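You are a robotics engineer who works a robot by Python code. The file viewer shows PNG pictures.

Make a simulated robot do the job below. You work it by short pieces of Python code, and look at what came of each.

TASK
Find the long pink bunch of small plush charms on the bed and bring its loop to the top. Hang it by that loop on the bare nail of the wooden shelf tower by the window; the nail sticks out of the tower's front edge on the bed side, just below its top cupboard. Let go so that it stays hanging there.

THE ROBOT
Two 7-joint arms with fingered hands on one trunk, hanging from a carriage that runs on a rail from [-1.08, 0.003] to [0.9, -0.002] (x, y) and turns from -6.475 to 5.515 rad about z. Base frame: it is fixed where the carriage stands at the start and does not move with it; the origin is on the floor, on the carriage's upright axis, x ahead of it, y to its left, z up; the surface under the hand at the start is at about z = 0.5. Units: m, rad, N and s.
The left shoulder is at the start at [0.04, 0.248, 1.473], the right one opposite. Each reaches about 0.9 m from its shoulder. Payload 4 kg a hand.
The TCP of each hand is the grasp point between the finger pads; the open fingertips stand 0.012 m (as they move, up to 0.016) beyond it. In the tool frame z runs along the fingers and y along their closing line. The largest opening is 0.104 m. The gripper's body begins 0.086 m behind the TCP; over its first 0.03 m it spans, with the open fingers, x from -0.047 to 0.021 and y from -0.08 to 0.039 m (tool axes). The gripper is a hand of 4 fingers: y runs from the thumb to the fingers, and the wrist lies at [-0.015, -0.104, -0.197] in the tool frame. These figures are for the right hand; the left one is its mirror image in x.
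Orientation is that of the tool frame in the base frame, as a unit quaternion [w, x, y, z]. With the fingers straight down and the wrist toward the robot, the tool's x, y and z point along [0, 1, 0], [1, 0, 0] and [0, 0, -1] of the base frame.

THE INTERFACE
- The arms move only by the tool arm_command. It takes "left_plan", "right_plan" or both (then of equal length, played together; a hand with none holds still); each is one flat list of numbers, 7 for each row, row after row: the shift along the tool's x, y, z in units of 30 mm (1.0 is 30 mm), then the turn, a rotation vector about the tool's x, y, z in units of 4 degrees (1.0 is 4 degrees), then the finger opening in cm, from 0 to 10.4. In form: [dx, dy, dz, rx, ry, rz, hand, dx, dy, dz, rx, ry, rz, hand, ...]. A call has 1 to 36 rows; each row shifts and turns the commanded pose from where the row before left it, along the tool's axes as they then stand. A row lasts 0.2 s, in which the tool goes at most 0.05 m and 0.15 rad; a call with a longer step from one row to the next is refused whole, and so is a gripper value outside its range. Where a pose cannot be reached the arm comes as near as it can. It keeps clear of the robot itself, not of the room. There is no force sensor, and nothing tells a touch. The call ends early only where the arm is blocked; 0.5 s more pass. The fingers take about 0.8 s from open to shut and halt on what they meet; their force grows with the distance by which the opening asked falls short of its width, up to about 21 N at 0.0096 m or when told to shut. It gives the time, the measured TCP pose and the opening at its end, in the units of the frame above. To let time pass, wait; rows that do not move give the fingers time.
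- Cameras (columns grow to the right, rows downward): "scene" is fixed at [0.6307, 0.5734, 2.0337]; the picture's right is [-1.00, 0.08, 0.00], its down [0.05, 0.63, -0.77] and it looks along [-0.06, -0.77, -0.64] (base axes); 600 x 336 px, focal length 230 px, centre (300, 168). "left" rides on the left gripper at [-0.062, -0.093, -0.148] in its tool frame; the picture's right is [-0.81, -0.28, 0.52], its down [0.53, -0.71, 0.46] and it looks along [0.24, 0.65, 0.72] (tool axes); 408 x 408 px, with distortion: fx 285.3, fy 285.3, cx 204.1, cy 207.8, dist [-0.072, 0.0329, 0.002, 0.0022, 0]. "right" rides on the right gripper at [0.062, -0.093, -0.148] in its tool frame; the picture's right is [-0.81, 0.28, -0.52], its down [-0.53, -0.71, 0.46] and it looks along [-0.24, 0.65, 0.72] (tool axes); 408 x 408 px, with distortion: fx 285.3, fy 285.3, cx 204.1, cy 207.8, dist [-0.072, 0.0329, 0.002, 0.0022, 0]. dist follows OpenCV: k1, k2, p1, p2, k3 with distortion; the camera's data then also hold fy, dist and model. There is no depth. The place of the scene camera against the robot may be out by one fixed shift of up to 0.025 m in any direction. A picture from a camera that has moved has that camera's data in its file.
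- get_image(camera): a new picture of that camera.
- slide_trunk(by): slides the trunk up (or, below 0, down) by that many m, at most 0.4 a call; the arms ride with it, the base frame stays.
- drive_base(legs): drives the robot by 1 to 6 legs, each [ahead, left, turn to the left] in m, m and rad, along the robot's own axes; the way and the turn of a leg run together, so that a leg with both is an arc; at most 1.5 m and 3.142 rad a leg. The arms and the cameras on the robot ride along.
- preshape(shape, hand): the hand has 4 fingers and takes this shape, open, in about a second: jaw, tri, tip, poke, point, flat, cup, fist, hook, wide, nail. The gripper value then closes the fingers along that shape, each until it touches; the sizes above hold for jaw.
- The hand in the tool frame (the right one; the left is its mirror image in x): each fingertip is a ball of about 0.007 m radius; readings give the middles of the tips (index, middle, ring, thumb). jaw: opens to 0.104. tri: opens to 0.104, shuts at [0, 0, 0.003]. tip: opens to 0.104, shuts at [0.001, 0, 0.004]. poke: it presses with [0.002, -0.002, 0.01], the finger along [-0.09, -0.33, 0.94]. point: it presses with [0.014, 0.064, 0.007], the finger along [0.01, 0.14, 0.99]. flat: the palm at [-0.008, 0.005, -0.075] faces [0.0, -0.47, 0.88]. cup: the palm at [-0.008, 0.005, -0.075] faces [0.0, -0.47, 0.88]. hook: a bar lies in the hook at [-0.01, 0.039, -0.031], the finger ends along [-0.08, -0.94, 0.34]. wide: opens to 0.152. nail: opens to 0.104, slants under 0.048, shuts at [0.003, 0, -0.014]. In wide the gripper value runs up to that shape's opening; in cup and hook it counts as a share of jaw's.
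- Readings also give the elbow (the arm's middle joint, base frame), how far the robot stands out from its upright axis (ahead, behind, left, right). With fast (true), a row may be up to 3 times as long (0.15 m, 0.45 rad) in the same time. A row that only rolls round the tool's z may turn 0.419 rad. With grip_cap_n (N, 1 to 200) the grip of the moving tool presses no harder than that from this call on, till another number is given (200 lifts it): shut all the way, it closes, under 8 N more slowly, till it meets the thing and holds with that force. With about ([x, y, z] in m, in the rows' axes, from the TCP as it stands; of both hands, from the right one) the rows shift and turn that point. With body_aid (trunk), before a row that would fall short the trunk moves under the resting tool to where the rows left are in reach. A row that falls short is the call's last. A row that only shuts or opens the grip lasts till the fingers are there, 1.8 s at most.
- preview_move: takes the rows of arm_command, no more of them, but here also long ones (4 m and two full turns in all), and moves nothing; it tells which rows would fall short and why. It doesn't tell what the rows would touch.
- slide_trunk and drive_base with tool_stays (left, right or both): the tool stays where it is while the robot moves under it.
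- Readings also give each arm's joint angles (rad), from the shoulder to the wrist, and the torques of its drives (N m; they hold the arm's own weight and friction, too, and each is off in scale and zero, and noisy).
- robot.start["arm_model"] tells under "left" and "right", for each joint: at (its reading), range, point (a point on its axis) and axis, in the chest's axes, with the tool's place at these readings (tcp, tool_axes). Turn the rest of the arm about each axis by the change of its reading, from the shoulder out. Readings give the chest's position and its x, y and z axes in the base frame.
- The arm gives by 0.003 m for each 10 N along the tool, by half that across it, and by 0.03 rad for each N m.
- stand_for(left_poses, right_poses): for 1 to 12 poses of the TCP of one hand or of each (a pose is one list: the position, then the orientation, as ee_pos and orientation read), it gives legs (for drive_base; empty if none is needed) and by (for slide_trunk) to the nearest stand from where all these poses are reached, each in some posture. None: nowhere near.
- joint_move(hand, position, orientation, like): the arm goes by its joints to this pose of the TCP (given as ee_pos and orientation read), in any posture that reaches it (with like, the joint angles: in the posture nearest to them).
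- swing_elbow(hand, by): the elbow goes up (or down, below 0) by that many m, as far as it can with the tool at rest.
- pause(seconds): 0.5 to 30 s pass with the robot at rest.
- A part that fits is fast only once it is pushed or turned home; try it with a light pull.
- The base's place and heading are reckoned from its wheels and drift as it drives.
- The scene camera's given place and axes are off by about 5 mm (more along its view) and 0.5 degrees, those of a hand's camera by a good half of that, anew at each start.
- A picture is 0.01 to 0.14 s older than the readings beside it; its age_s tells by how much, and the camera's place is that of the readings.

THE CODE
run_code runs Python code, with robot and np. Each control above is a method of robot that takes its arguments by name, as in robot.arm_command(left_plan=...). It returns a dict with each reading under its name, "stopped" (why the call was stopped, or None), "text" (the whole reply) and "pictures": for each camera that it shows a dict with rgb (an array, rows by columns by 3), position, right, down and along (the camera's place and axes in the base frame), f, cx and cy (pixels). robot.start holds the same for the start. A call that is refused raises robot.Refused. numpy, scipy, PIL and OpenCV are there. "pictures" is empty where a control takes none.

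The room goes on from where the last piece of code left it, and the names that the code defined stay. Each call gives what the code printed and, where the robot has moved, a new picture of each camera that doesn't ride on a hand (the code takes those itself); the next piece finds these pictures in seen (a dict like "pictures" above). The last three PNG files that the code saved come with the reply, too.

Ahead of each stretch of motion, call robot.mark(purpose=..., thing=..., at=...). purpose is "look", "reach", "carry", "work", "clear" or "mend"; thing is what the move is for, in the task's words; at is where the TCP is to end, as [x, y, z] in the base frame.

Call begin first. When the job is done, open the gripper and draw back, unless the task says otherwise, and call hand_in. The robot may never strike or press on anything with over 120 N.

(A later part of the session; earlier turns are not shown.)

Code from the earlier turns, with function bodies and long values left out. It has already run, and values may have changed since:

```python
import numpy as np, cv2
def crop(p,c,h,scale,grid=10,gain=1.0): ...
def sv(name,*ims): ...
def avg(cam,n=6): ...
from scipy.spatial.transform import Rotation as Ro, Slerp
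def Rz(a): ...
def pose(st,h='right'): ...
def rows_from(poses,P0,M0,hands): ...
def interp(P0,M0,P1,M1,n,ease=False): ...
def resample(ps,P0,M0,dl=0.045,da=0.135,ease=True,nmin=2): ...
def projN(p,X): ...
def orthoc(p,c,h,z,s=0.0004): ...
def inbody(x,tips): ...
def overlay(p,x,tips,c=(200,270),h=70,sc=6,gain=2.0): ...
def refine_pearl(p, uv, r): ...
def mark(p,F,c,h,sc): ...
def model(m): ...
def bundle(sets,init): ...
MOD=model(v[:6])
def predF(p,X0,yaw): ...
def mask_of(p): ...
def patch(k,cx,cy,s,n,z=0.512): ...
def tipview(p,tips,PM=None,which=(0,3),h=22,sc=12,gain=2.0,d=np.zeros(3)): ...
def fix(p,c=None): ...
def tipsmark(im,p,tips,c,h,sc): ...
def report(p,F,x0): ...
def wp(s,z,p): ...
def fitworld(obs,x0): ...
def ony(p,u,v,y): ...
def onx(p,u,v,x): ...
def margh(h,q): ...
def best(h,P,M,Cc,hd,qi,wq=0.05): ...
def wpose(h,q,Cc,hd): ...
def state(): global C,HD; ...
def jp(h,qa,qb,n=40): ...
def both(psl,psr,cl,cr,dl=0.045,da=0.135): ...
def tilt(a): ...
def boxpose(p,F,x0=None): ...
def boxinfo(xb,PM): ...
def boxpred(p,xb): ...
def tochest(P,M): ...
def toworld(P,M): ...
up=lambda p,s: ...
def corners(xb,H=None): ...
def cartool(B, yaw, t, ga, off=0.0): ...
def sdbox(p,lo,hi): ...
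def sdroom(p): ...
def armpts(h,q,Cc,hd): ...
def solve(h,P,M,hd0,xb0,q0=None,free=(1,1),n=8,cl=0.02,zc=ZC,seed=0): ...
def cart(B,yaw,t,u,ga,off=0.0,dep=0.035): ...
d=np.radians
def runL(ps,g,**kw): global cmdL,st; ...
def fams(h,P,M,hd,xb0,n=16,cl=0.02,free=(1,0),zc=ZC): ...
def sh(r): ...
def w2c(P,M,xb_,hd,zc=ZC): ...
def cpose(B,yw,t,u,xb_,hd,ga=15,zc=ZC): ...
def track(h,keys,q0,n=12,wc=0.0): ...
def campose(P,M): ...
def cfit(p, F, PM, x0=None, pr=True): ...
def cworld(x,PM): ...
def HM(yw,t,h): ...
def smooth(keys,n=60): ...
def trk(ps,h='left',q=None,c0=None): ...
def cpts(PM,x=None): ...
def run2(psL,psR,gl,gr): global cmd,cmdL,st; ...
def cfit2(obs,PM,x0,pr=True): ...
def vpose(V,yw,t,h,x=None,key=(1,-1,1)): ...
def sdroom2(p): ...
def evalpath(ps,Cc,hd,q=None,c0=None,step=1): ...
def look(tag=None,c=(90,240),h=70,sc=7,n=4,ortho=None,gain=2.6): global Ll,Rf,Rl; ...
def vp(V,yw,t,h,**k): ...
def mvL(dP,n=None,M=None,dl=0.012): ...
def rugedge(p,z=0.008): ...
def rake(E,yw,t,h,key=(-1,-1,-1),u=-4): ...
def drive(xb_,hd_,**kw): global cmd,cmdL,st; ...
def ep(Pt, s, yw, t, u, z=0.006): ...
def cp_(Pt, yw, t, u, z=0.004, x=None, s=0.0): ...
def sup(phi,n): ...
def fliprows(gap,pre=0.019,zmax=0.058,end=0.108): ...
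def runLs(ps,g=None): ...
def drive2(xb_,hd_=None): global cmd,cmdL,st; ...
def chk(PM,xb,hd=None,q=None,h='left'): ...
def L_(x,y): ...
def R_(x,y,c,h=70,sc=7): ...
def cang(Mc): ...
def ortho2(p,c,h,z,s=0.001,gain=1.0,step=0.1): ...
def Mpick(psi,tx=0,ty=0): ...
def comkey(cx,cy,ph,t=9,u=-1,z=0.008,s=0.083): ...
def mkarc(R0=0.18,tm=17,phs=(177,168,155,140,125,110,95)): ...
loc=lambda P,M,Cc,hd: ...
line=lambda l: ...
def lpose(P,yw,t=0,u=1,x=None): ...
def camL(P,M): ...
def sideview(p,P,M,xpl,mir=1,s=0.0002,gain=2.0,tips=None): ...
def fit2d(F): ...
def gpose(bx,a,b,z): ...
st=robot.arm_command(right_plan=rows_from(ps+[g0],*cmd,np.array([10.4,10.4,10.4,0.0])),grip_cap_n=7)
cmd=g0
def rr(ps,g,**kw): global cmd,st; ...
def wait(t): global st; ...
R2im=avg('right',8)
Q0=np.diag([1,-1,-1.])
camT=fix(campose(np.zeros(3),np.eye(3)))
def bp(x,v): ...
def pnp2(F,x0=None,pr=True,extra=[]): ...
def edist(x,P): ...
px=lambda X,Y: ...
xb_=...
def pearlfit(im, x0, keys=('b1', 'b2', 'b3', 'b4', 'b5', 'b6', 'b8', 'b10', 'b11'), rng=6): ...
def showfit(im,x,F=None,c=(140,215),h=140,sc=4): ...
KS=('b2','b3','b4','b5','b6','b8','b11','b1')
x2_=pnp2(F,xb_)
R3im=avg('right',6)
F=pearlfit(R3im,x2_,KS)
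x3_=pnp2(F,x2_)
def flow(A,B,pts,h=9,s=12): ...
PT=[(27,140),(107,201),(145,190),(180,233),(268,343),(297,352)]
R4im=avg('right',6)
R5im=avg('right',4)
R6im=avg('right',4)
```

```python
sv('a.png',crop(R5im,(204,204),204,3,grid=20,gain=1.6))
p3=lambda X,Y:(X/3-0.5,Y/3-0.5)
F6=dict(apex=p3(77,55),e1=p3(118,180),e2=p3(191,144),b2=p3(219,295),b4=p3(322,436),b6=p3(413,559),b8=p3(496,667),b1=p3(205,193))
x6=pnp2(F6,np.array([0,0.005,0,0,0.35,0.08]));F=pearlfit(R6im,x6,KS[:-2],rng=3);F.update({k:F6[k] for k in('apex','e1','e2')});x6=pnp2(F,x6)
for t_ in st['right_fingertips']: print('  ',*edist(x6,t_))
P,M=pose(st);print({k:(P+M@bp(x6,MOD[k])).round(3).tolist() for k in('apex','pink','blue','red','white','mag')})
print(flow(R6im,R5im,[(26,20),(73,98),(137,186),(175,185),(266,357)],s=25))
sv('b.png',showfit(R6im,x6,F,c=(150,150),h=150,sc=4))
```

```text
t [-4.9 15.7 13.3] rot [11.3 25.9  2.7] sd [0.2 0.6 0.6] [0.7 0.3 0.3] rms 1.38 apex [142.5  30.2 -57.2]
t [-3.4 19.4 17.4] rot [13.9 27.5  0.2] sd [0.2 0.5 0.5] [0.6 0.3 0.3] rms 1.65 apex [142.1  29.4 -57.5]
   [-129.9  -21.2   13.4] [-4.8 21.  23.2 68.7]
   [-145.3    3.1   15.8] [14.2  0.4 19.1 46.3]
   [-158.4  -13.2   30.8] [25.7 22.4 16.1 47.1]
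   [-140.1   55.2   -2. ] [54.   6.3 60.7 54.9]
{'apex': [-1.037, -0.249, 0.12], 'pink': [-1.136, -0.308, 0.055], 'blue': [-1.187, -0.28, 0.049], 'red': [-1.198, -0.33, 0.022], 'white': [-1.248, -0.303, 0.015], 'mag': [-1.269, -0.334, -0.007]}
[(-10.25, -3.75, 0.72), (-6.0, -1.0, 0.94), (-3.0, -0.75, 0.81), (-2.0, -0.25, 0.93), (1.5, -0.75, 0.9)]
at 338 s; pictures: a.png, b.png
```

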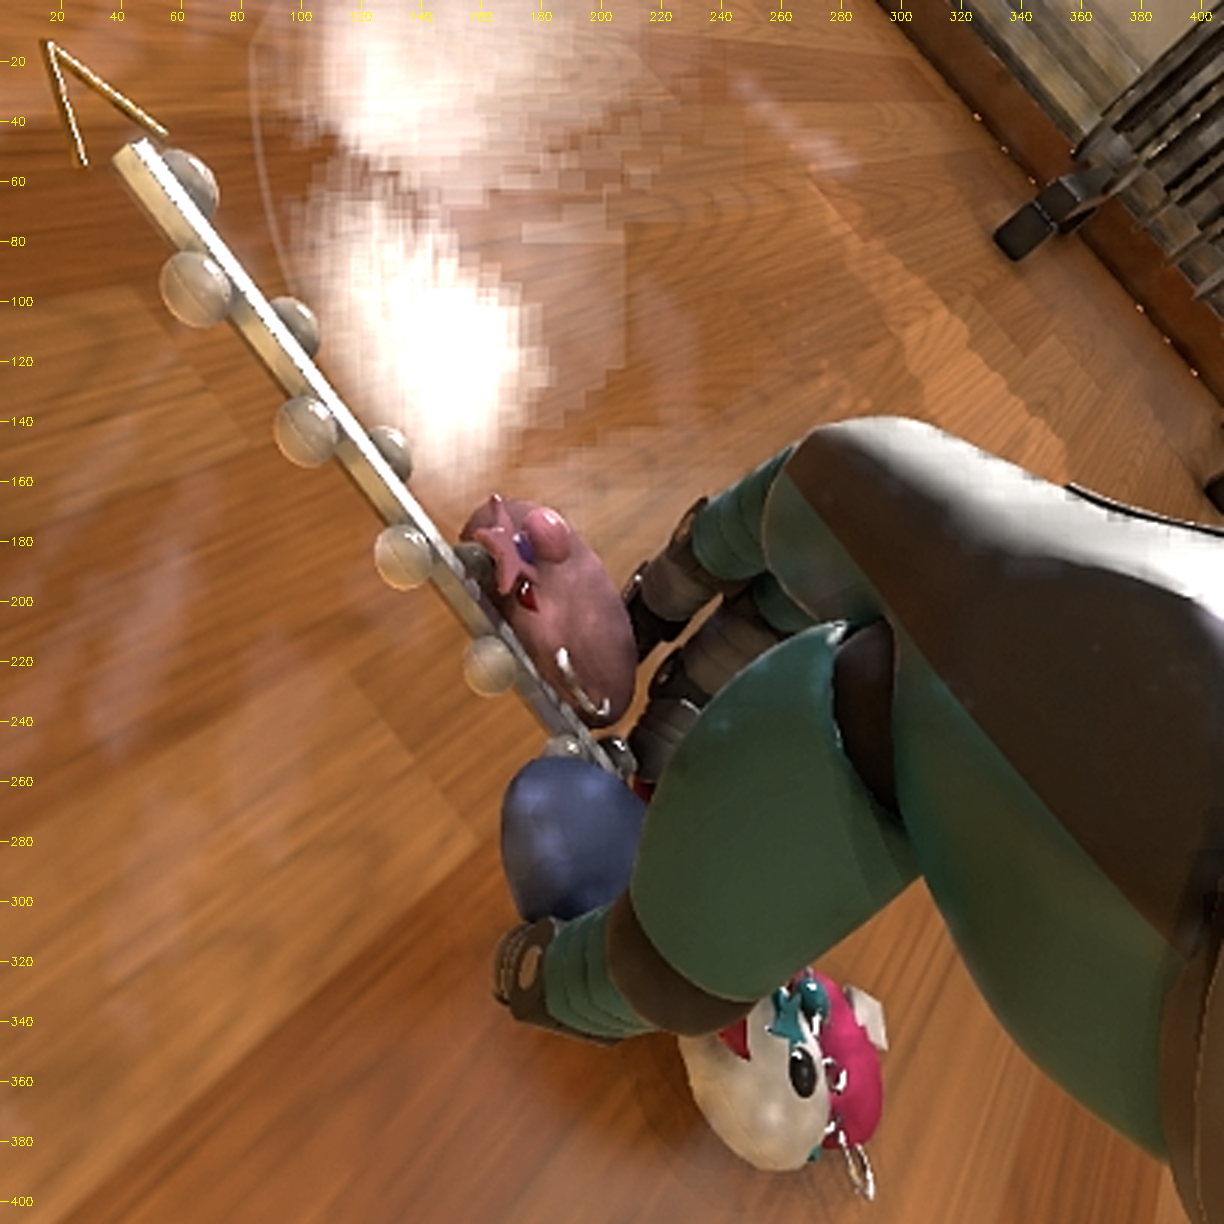

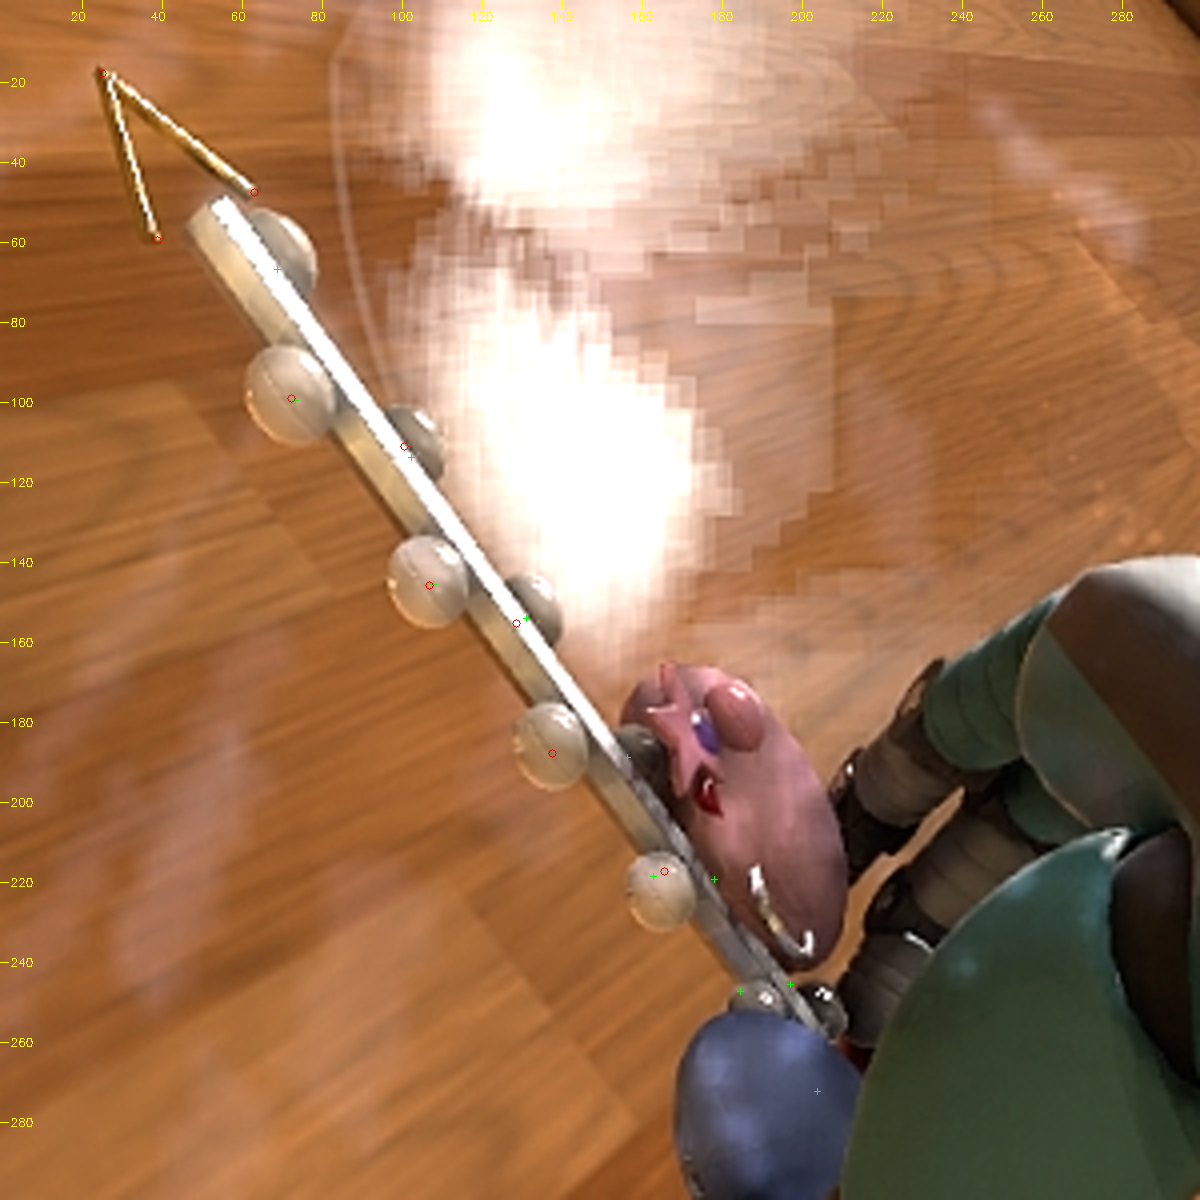

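```python
robot.mark(purpose='mend',thing='bunch of plush charms (set it down to grip it firmly)',at=[-1.18,-0.28,0.02])
P0=cmd[0].copy();M0=cmd[1]
ps=[(np.r_[P0[:2],z],M0) for z in(0.055,0.042,0.030,0.023,0.019,0.019)]
rr(ps,np.array([0,0,0,7.5,9.5,10.4]),grip_cap_n=200)
Rl=avg('right',6);Rf=fix(Rl)
sv('a.png',crop(Rl,(204,204),204,3,grid=20,gain=1.6))
sv('b.png',orthoc(Rf,(-1.185,-0.285),(0.14,0.11),0.014,s=0.00025))
```

```text
None [-1.1808 -0.28    0.0225] err [-0.0008 -0.0002  0.0035] [-1.19 -0.48 -0.11] q [-0.199, 0.087, -0.257, 0.595, 0.4, 0.298, -0.183] 
 tips [[0.0074, 0.0589, 0.002], [-0.0117, 0.0598, 0.0038], [-0.0269, 0.064, -0.0014], [0.0004, -0.0596, 0.0015]] w 0.0964 t 340.2
at 342 s; pictures: scene, a.png, b.png
```

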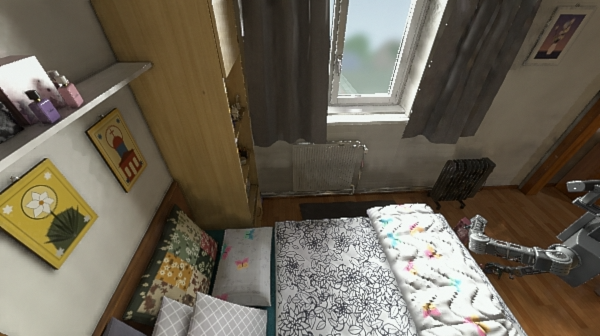

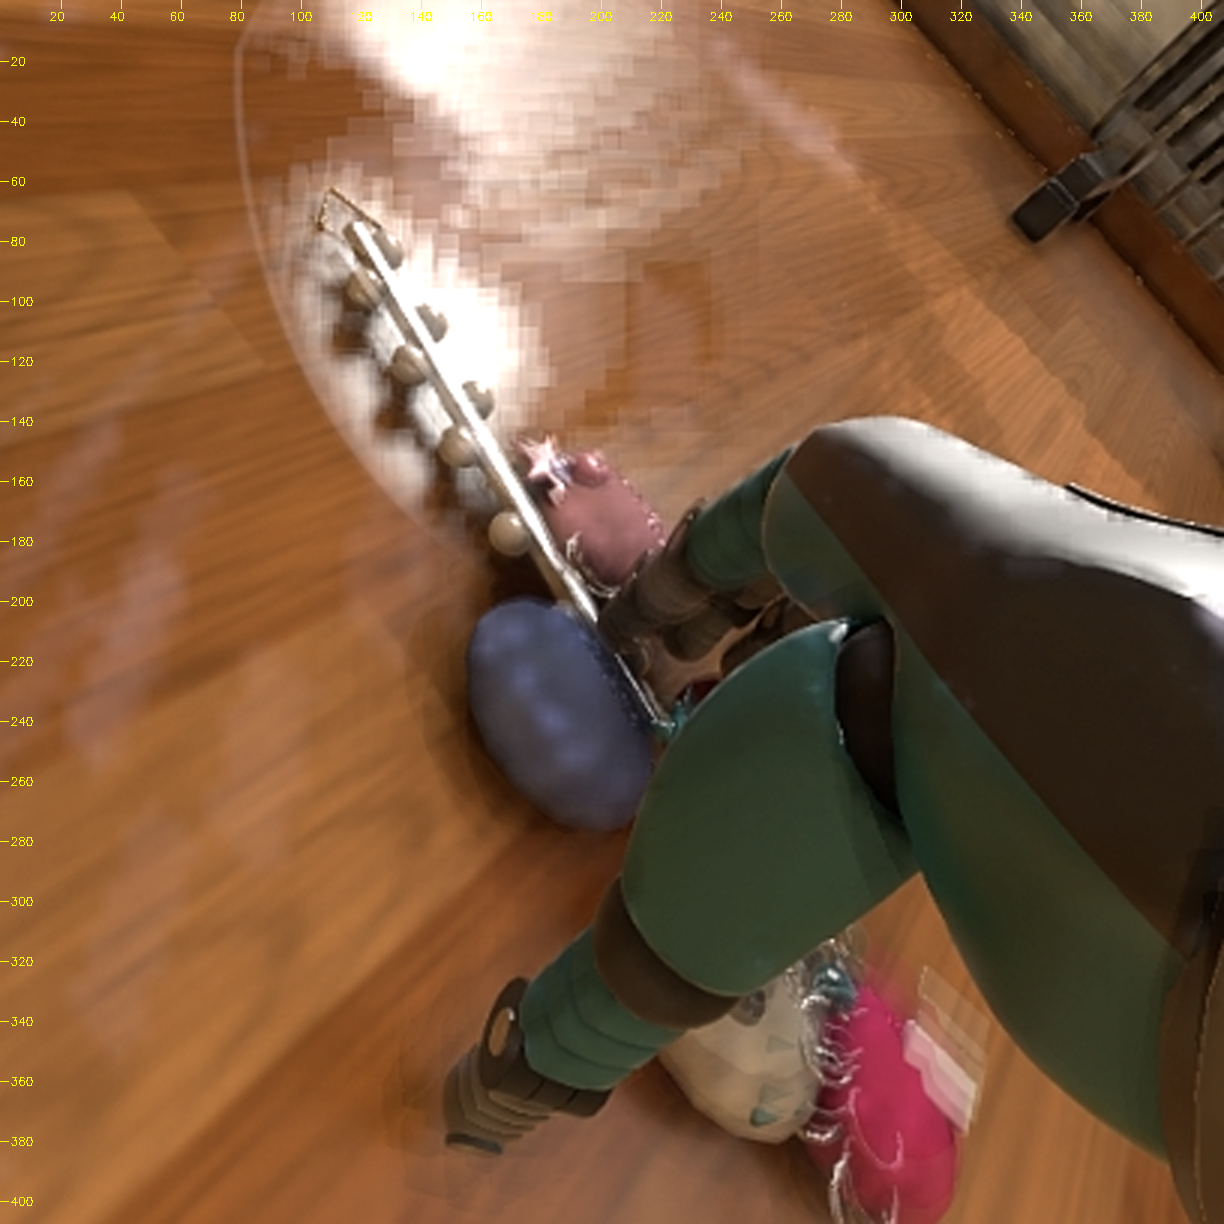

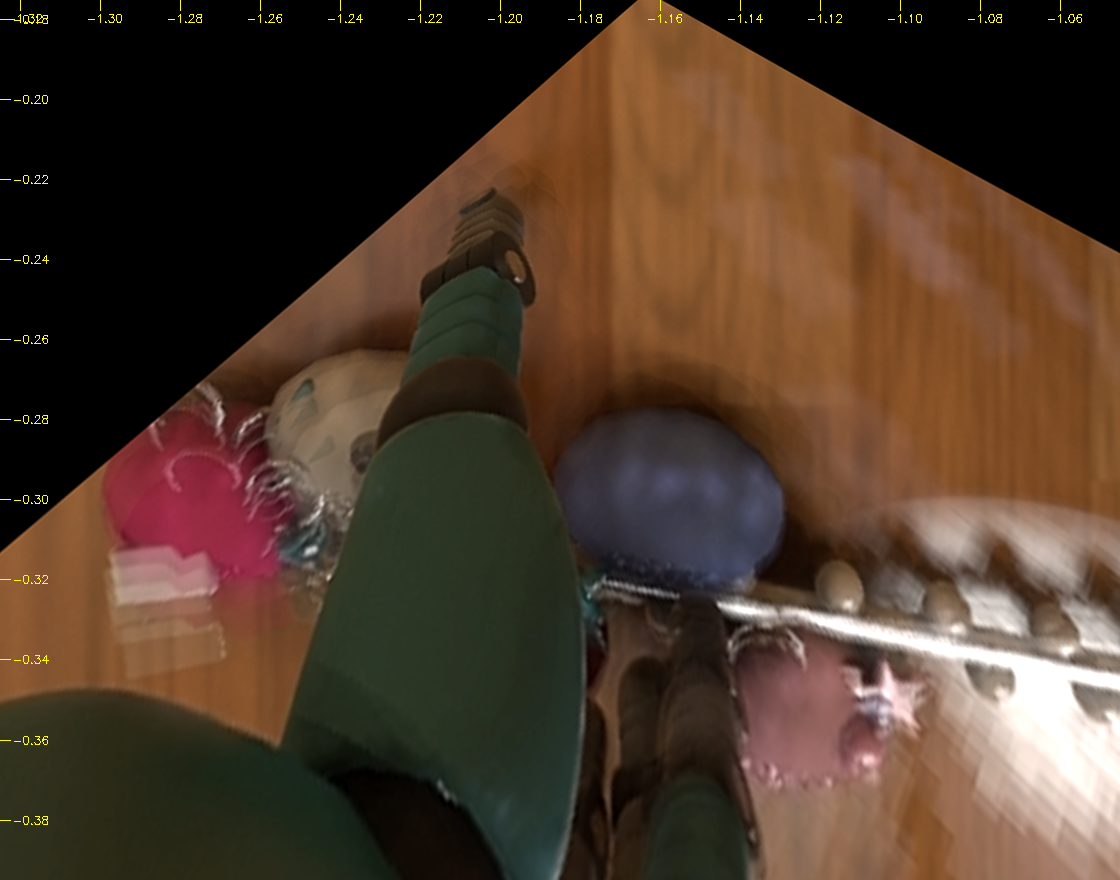

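```python
robot.mark(purpose='mend',thing='bunch of plush charms (lift the open hand off it)',at=[-1.175,-0.29,0.065])
rr(interp(*cmd,np.array([-1.178,-0.285,0.065]),cmd[1],4,ease=True),10.4)
Rl=avg('right',1);Rl=avg('right',5);Rf=fix(Rl)
sv('a.png',crop(Rl,(204,204),204,3,grid=20,gain=1.6))
sv('b.png',orthoc(Rf,(-1.16,-0.31),(0.15,0.11),0.015,s=0.00025))
```

```text
None [-1.1774 -0.2853  0.0663] err [ 0.0006 -0.0003  0.0013] [0.09 0.14 0.  ] q [-0.405, 0.051, -0.077, 1.016, 0.377, 0.037, -0.33] 
 tips [[0.0068, 0.0588, 0.0026], [-0.0113, 0.0592, 0.0037], [-0.0279, 0.0594, 0.001], [0.0004, -0.0596, 0.0015]] w 0.1036 t 343.3
at 343 s; pictures: scene, a.png, b.png
```

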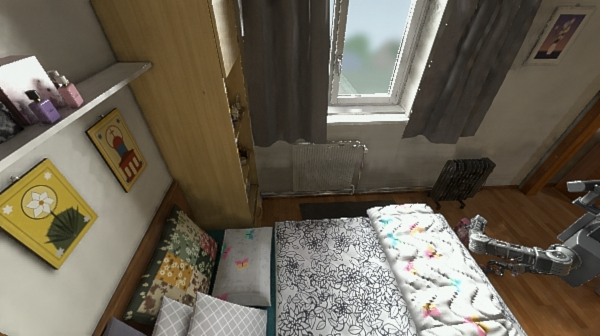

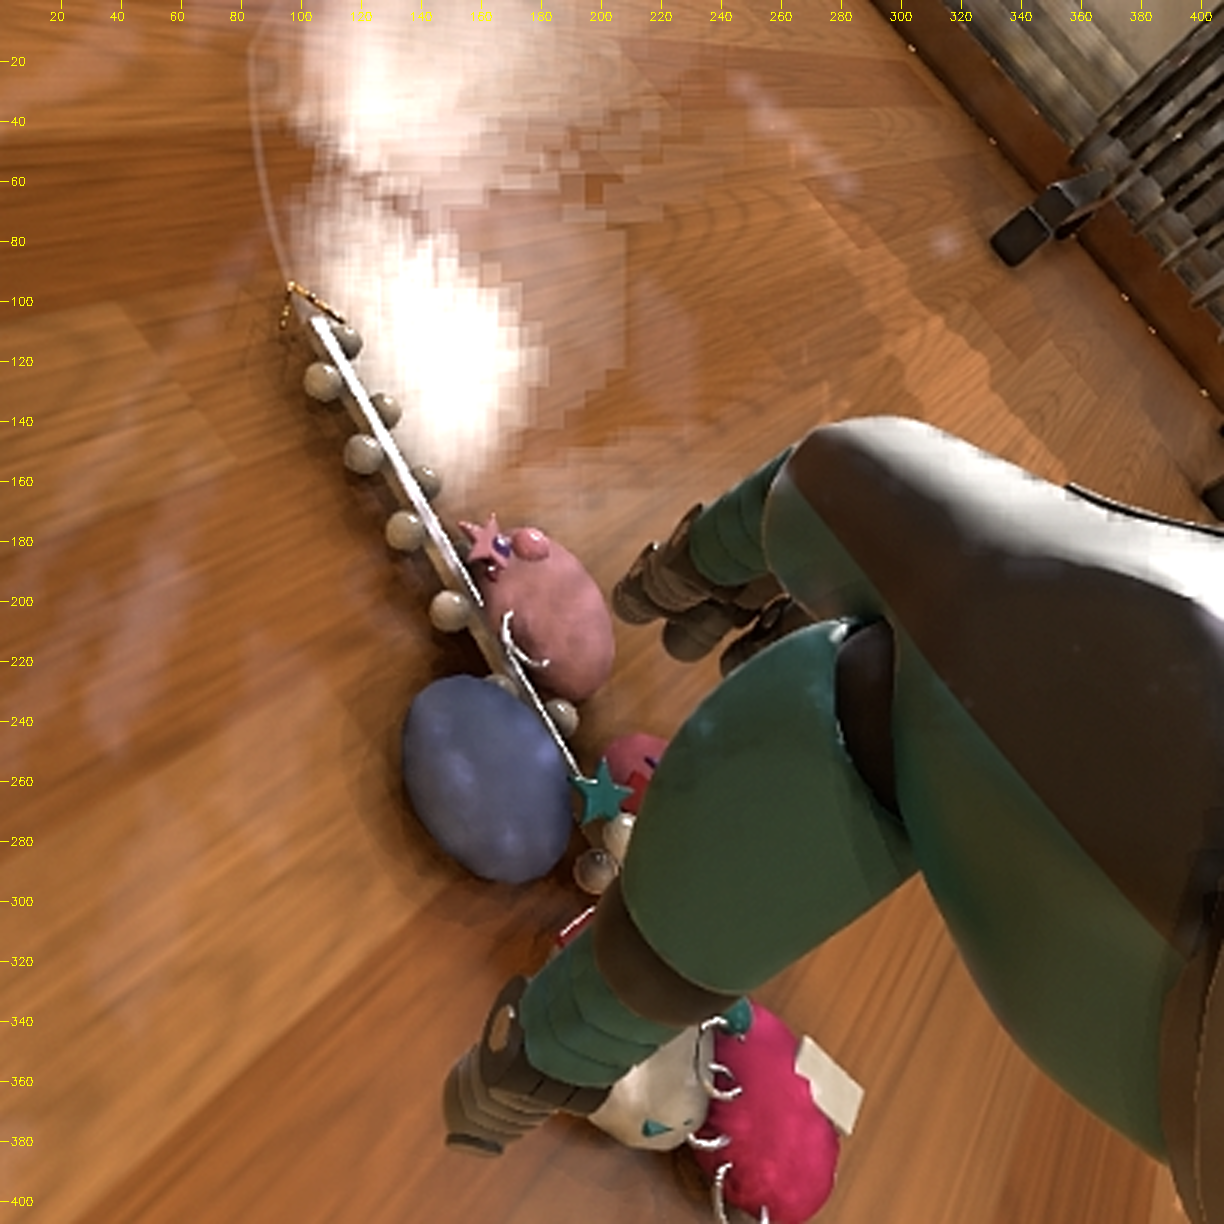

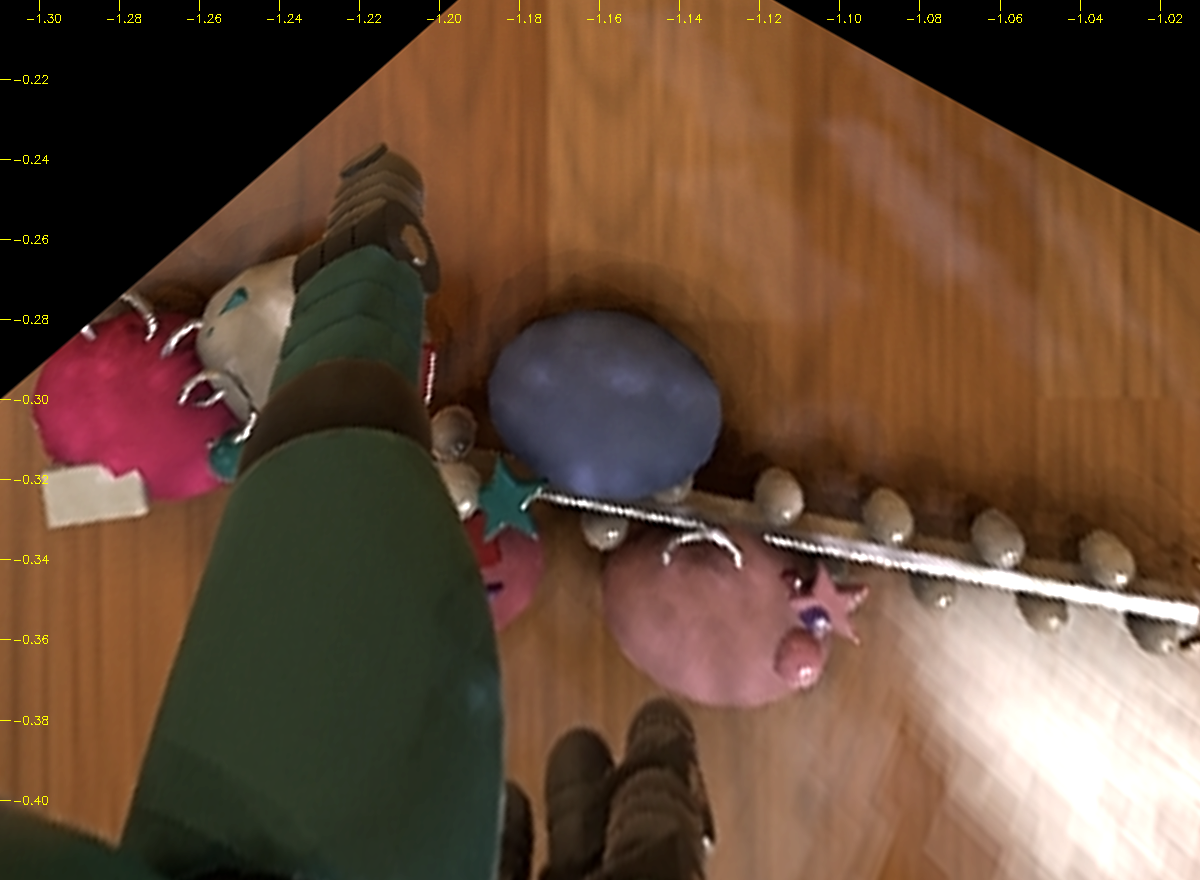

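```python
bx=fit2d(dict(pink=(-1.131,-0.355),blue=(-1.1585,-0.3015),b8=(-1.115,-0.3245),b6=(-1.088,-0.329),b4=(-1.0605,-0.3345),b2=(-1.0335,-0.340),b11=(-1.159,-0.332)))
def gpose(bx,a,b,z,ty=0): 
    return np.r_[bx[:2]+Rz(bx[2])[:2,:2]@[a,b],z],Mpick(np.degrees(bx[2]),0,ty)
g0=gpose(bx,-0.139,0.001,0.0146,4);g1=gpose(bx,-0.139,0.001,0.052,4);print(g0[0])
ps=resample(smooth([cmd,g1]),*cmd,dl=0.03,da=0.12)
pv=robot.preview_move(right_plan=rows_from(ps+interp(*g1,*g0,2),*cmd,10.4))['text'];print(pv[:300])
if pv.startswith('every'):
    robot.mark(purpose='mend',thing='bunch of plush charms (grip it firmly)',at=g0[0].round(3).tolist())
    rr(ps,10.4)
    Rl=avg('right',5);Rf=fix(Rl)
    sv('b.png',orthoc(Rf,(-1.16,-0.31),(0.15,0.11),0.016,s=0.00025))
    P,M=pose(st);x0=np.r_[M.T@(np.r_[bx[:2]+Rz(bx[2])[:2,:2]@[-0.146,0],0.016]-P),0,-d(4),0]
    F=pearlfit(Rl,x0,('b3','b4','b5','b6','b8','b11'),rng=3);xq=pnp2(F,x0);print(x0,[(P+M@bp(xq,MOD[k])).round(4) for k in('stem','b11')]);sv('a.png',showfit(Rl,x0,F,c=(140,250)))
```

```text
origin [-1.0149 -0.3505] psi -10.2 res mm [ 1.3  2.1 -0.1 -0.7 -0.3 -0.5 -0.2 -1.  -0.7 -0.3 -0.6  0.3  0.5  0.1]
[-1.1515 -0.3248  0.0146]
every row is in reach
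right fingertips at the last pose, as now bent (base frame): [[-1.155, -0.384, 0.012], [-1.172, -0.381, 0.01], [-1.189, -0.378, 0.012], [-1.14, -0.267, 0.013]]
None [-1.1485 -0.3241  0.0524] err [0.003  0.0007 0.0004] [ 0.09 -0.38  0.12] q [-0.098, 0.232, -0.82, 0.824, 2.138, 0.651, -0.883] 
 tips [[0.0068, 0.0588, 0.0026], [-0.0113, 0.0592, 0.0037], [-0.0279, 0.0594, 0.001], [0.0004, -0.0596, 0.0015]] w 0.1036 t 347.3
t [-11.8  -1.3  36.6] rot [-10.5  -3.7   0.2] sd [0.2 0.5 1.1] [3.3 0.9 0.4] rms 0.12 apex [151.9   0.2  46.9]
[-0.0126  0.0023  0.0355  0.     -0.0698  0.    ] [array([-1.0136, -0.3481,  0.0169]), array([-1.157 , -0.3284,  0.0159])]
at 347 s; pictures: scene, b.png, a.png
```

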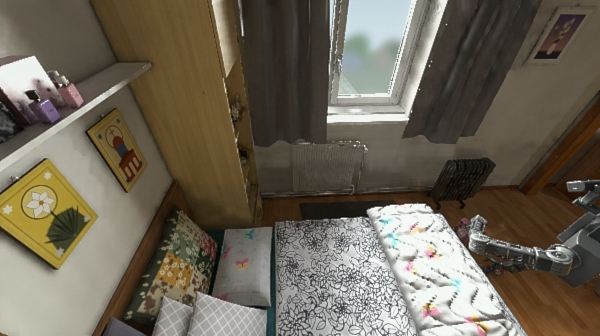

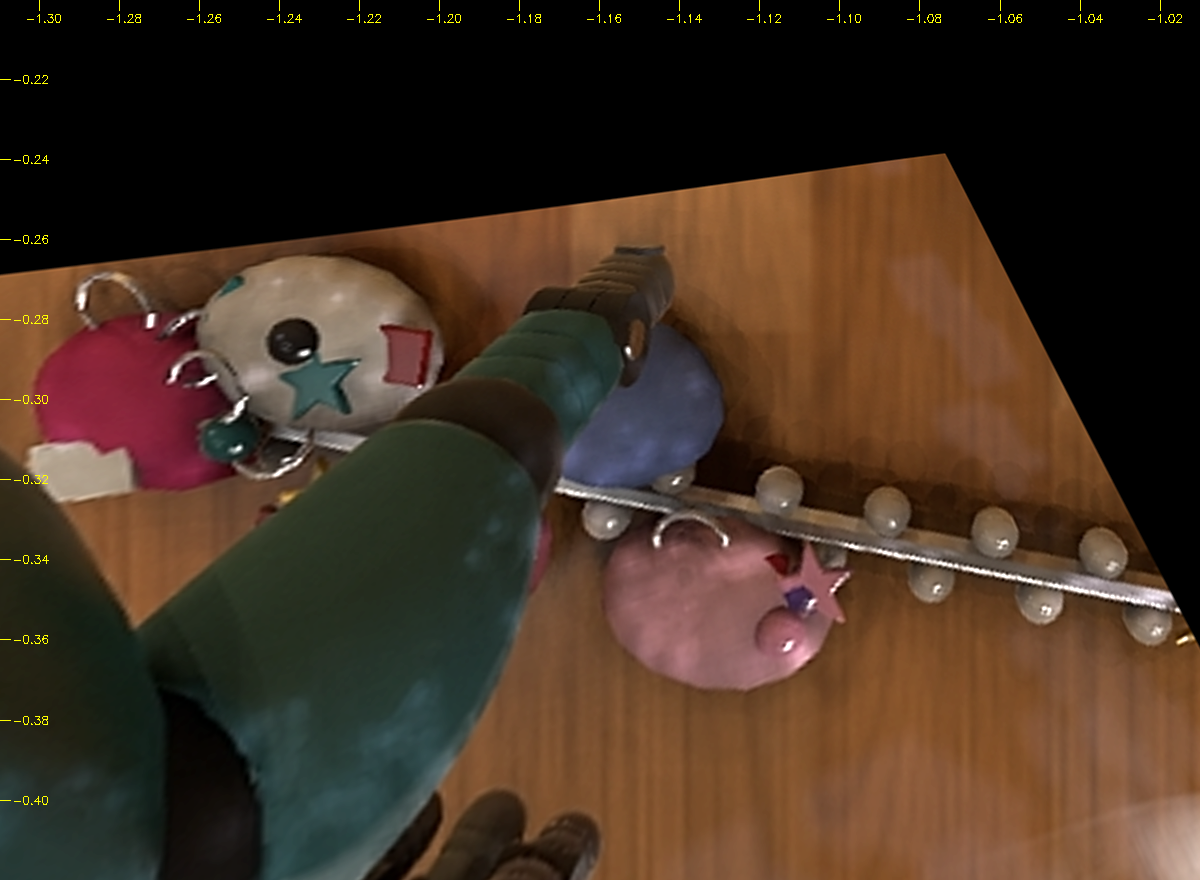

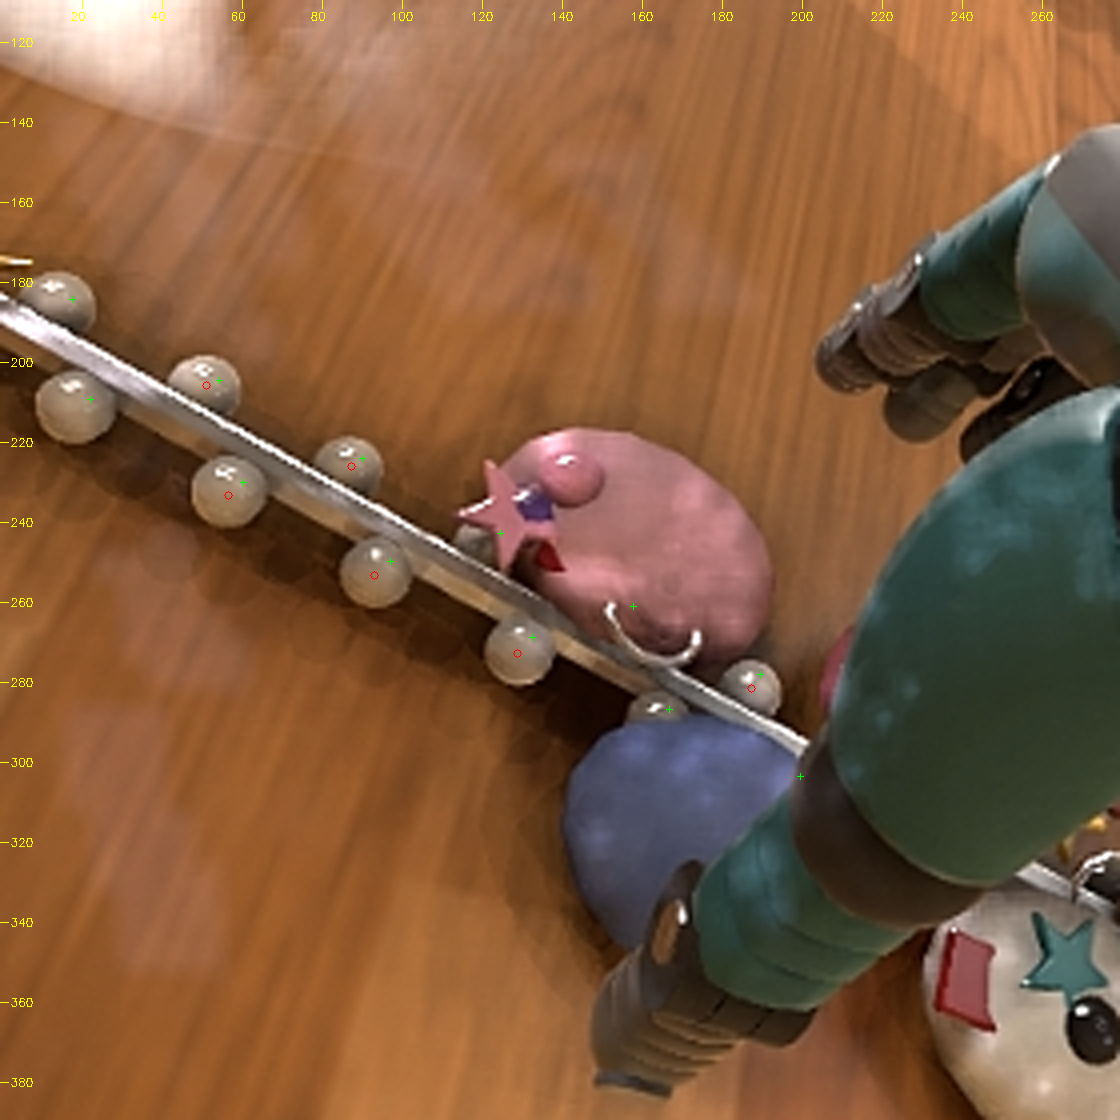

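```python
g0=(np.array([-1.1507,-0.3228,0.0152])-[0.002,0.0005,0.0004],g0[1])
ps=interp(*cmd,*g0,3,ease=True)
rr(ps+[g0,g0],np.array([10.4,10.4,10.4,5.8,5.8]))
R0im=avg('right',5)
P,M=pose(st);x0=np.r_[M.T@(np.r_[bx[:2]+[0.001,0.0025]+Rz(bx[2])[:2,:2]@[-0.146,0],0.016]-P),0,-d(4),0]
F=pearlfit(R0im,x0,('b3','b4','b5','b6','b8','b11'),rng=8);xq=pnp2(F,x0);sv('a.png',showfit(R0im,xq,F,c=(150,240),h=150))
for t_ in st['right_fingertips']: print('  ',*edist(xq,t_))
```

```text
None [-1.1521 -0.3251  0.0175] err [ 0.0006 -0.0018  0.0027] [ 0.01 -0.03 -0.11] q [0.164, 0.021, -1.419, 0.202, 2.257, 0.6, -0.332] 
 tips [[0.0063, 0.0427, 0.0043], [-0.0109, 0.0382, 0.0039], [-0.028, 0.0408, -0.0002], [-0.0002, -0.0458, 0.0045]] w 0.0756 t 350.6
t [-7.3 -0.4  2.1] rot [-0.9 -2.2 -0.5] sd [0.1 0.4 0.7] [1.6 0.5 0.3] rms 0.19 apex [156.6  -1.8   8.4]
   [-132.7  -43.1   -2.4] [-2.2 39.  22.7 77.4]
   [-149.8  -38.5   -2.6] [ 6.5 32.6  5.5 61.5]
   [-167.1  -41.     0.8] [22.9 36.8 -4.9 51.9]
   [-138.4   45.4   -1.4] [44.1 -2.9 52.8 52.7]
at 351 s; pictures: scene, a.png
```

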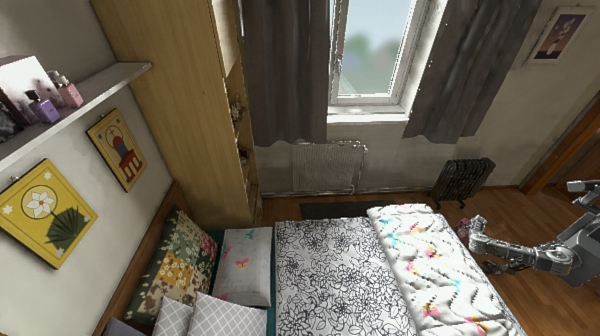

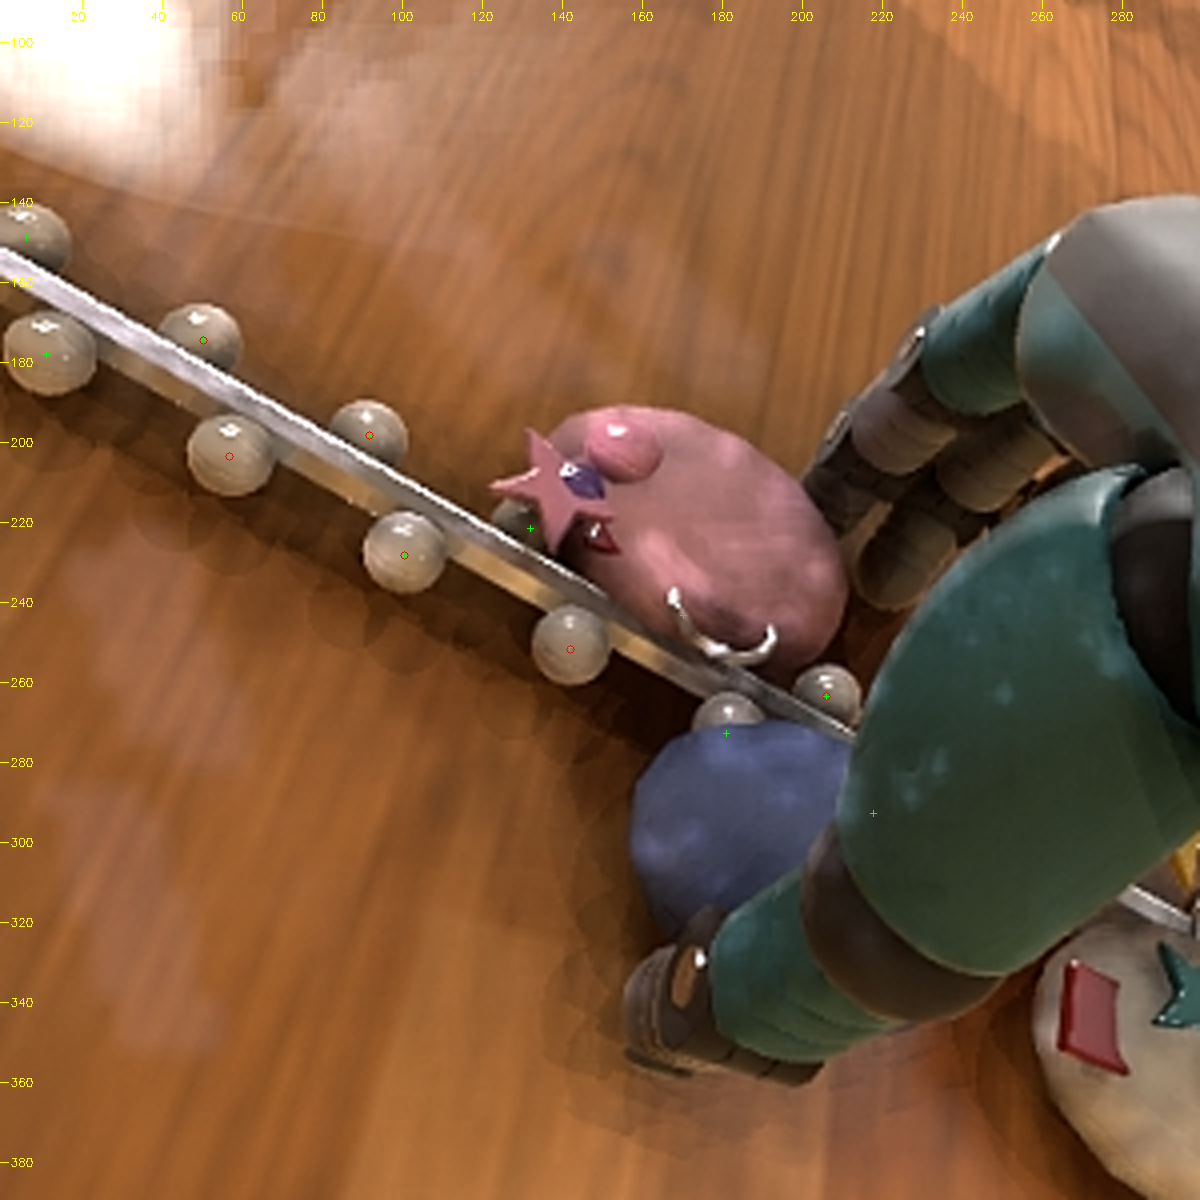

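```python
GR=5.8
PT=[(56,203),(100,228),(142,252),(140,210),(178,253),(272,342)]
robot.mark(purpose='mend',thing='bunch of plush charms (lift it off the floor)',at=(cmd[0]+[0,0,0.038]).round(3).tolist())
rr(interp(*cmd,cmd[0]+[0,0,0.038],cmd[1],4,ease=True),GR)
R5im=avg('right',3);print(flow(R0im,R5im,PT))
wait(2.0);R6im=avg('right',3);print(flow(R0im,R6im,PT))
sv('a.png',crop(R6im,(204,204),204,3,grid=20,gain=1.6))
```

```text
None [-1.1515 -0.3236  0.0541] err [ 0.0012 -0.0003  0.0013] [ 0.01 -0.03 -0.11] q [0.079, 0.335, -1.309, 0.836, 2.454, 0.799, -0.705] 
 tips [[0.0061, 0.0365, 0.004], [-0.0107, 0.0285, 0.0025], [-0.0271, 0.0393, 0.0009], [-0.0011, -0.0379, 0.0027]] w 0.0575 t 351.9
[(0.75, 0.25, 0.56), (12.0, -10.75, 0.64), (6.0, -10.5, 0.74), (7.75, -9.25, 0.56), (4.25, -6.5, 0.41), (-3.75, 1.25, 0.35)]
tips [[0.0056, 0.036, 0.0047], [-0.0113, 0.0364, 0.0042], [-0.0269, 0.0363, 0.0014], [0.0001, -0.0372, 0.0027]] w 0.0579 t 353.9
[(2.25, -1.75, 0.66), (6.5, 7.25, 0.52), (8.0, -1.0, 0.66), (9.25, -12.0, 0.33), (10.25, -4.5, 0.15), (-1.0, 12.0, 0.3)]
at 354 s; pictures: scene, a.png
```

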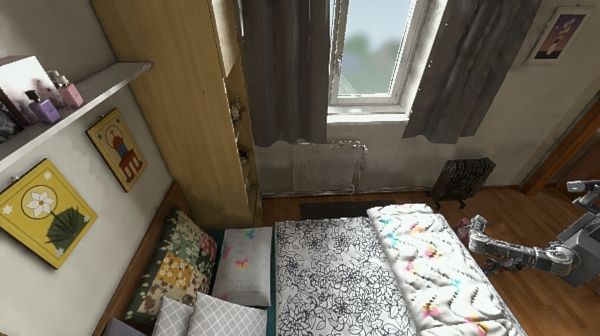

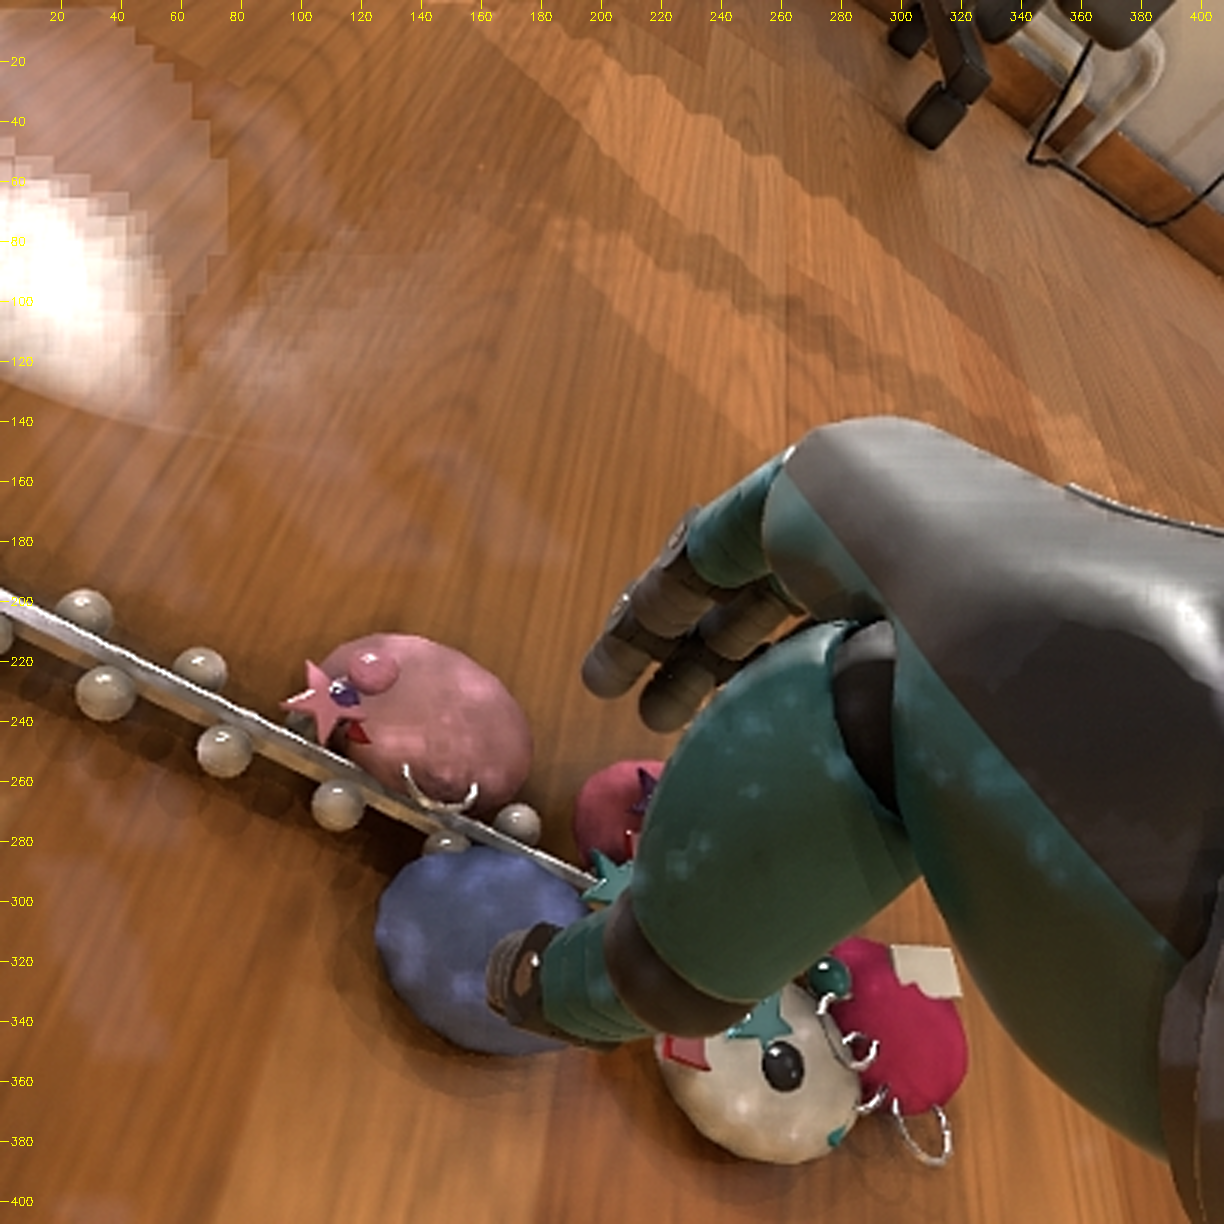

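```python
sv('a.png',crop(R5im,(204,204),204,3,grid=20,gain=1.6))
print(R5im.keys(),R5im.get('age_s'))
print(st['text'][:1500])
```

```text
dict_keys(['position', 'right', 'down', 'along', 'f', 'cx', 'cy', 'fy', 'dist', 'model', 'age_s', 'rgb']) 0.019
time: 353.9
left_ee_pos: [-0.8545, -0.4759, 0.4659]
left_orientation: [0.093, 0.811, -0.552, 0.171]
left_width: 0.049
left_shape: jaw
left_fingertips: [[-0.0069, 0.0332, 0.0047], [0.0099, 0.0325, 0.0037], [0.0266, 0.0323, -0.0002], [-0.0003, -0.0371, 0.0032]]
left_joint angles: [1.208, 0.574, -1.73, 1.712, -2.115, 0.581, 2.78]
left_joint torques: [18.9, 0.15, 10.8, 2.69, -0.18, -1.13, 0.15]
left_elbow: [-0.5551, -0.1415, 0.7676]
right_ee_pos: [-1.1512, -0.3238, 0.0542]
right_orientation: [0.003, 0.995, -0.09, 0.035]
right_width: 0.0579
right_shape: jaw
right_fingertips: [[0.0056, 0.036, 0.0047], [-0.0113, 0.0364, 0.0042], [-0.0269, 0.0363, 0.0014], [0.0001, -0.0372, 0.0027]]
right_joint angles: [0.079, 0.335, -1.309, 0.836, 2.454, 0.799, -0.707]
right_joint torques: [3.86, 1.51, 0.99, 2.62, -0.3, 0.44, 0.03]
right_elbow: [-1.3185, -0.1821, 0.5636]
trunk travel left (down, up): [-0.001, 0.762]
robot x, y, heading: [-1.0378, 0.0027, -1.2]
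stands out: [0.548, 0.094, 0.47, 0.403]
chest position: [-1.0389, 0.0029, 0.8779]
chest axes: [[0.3594, -0.9332, -0.0003], [0.9332, 0.3594, 0.0], [0.0001, -0.0003, 1.0]]
at 354 s; pictures: a.png
```

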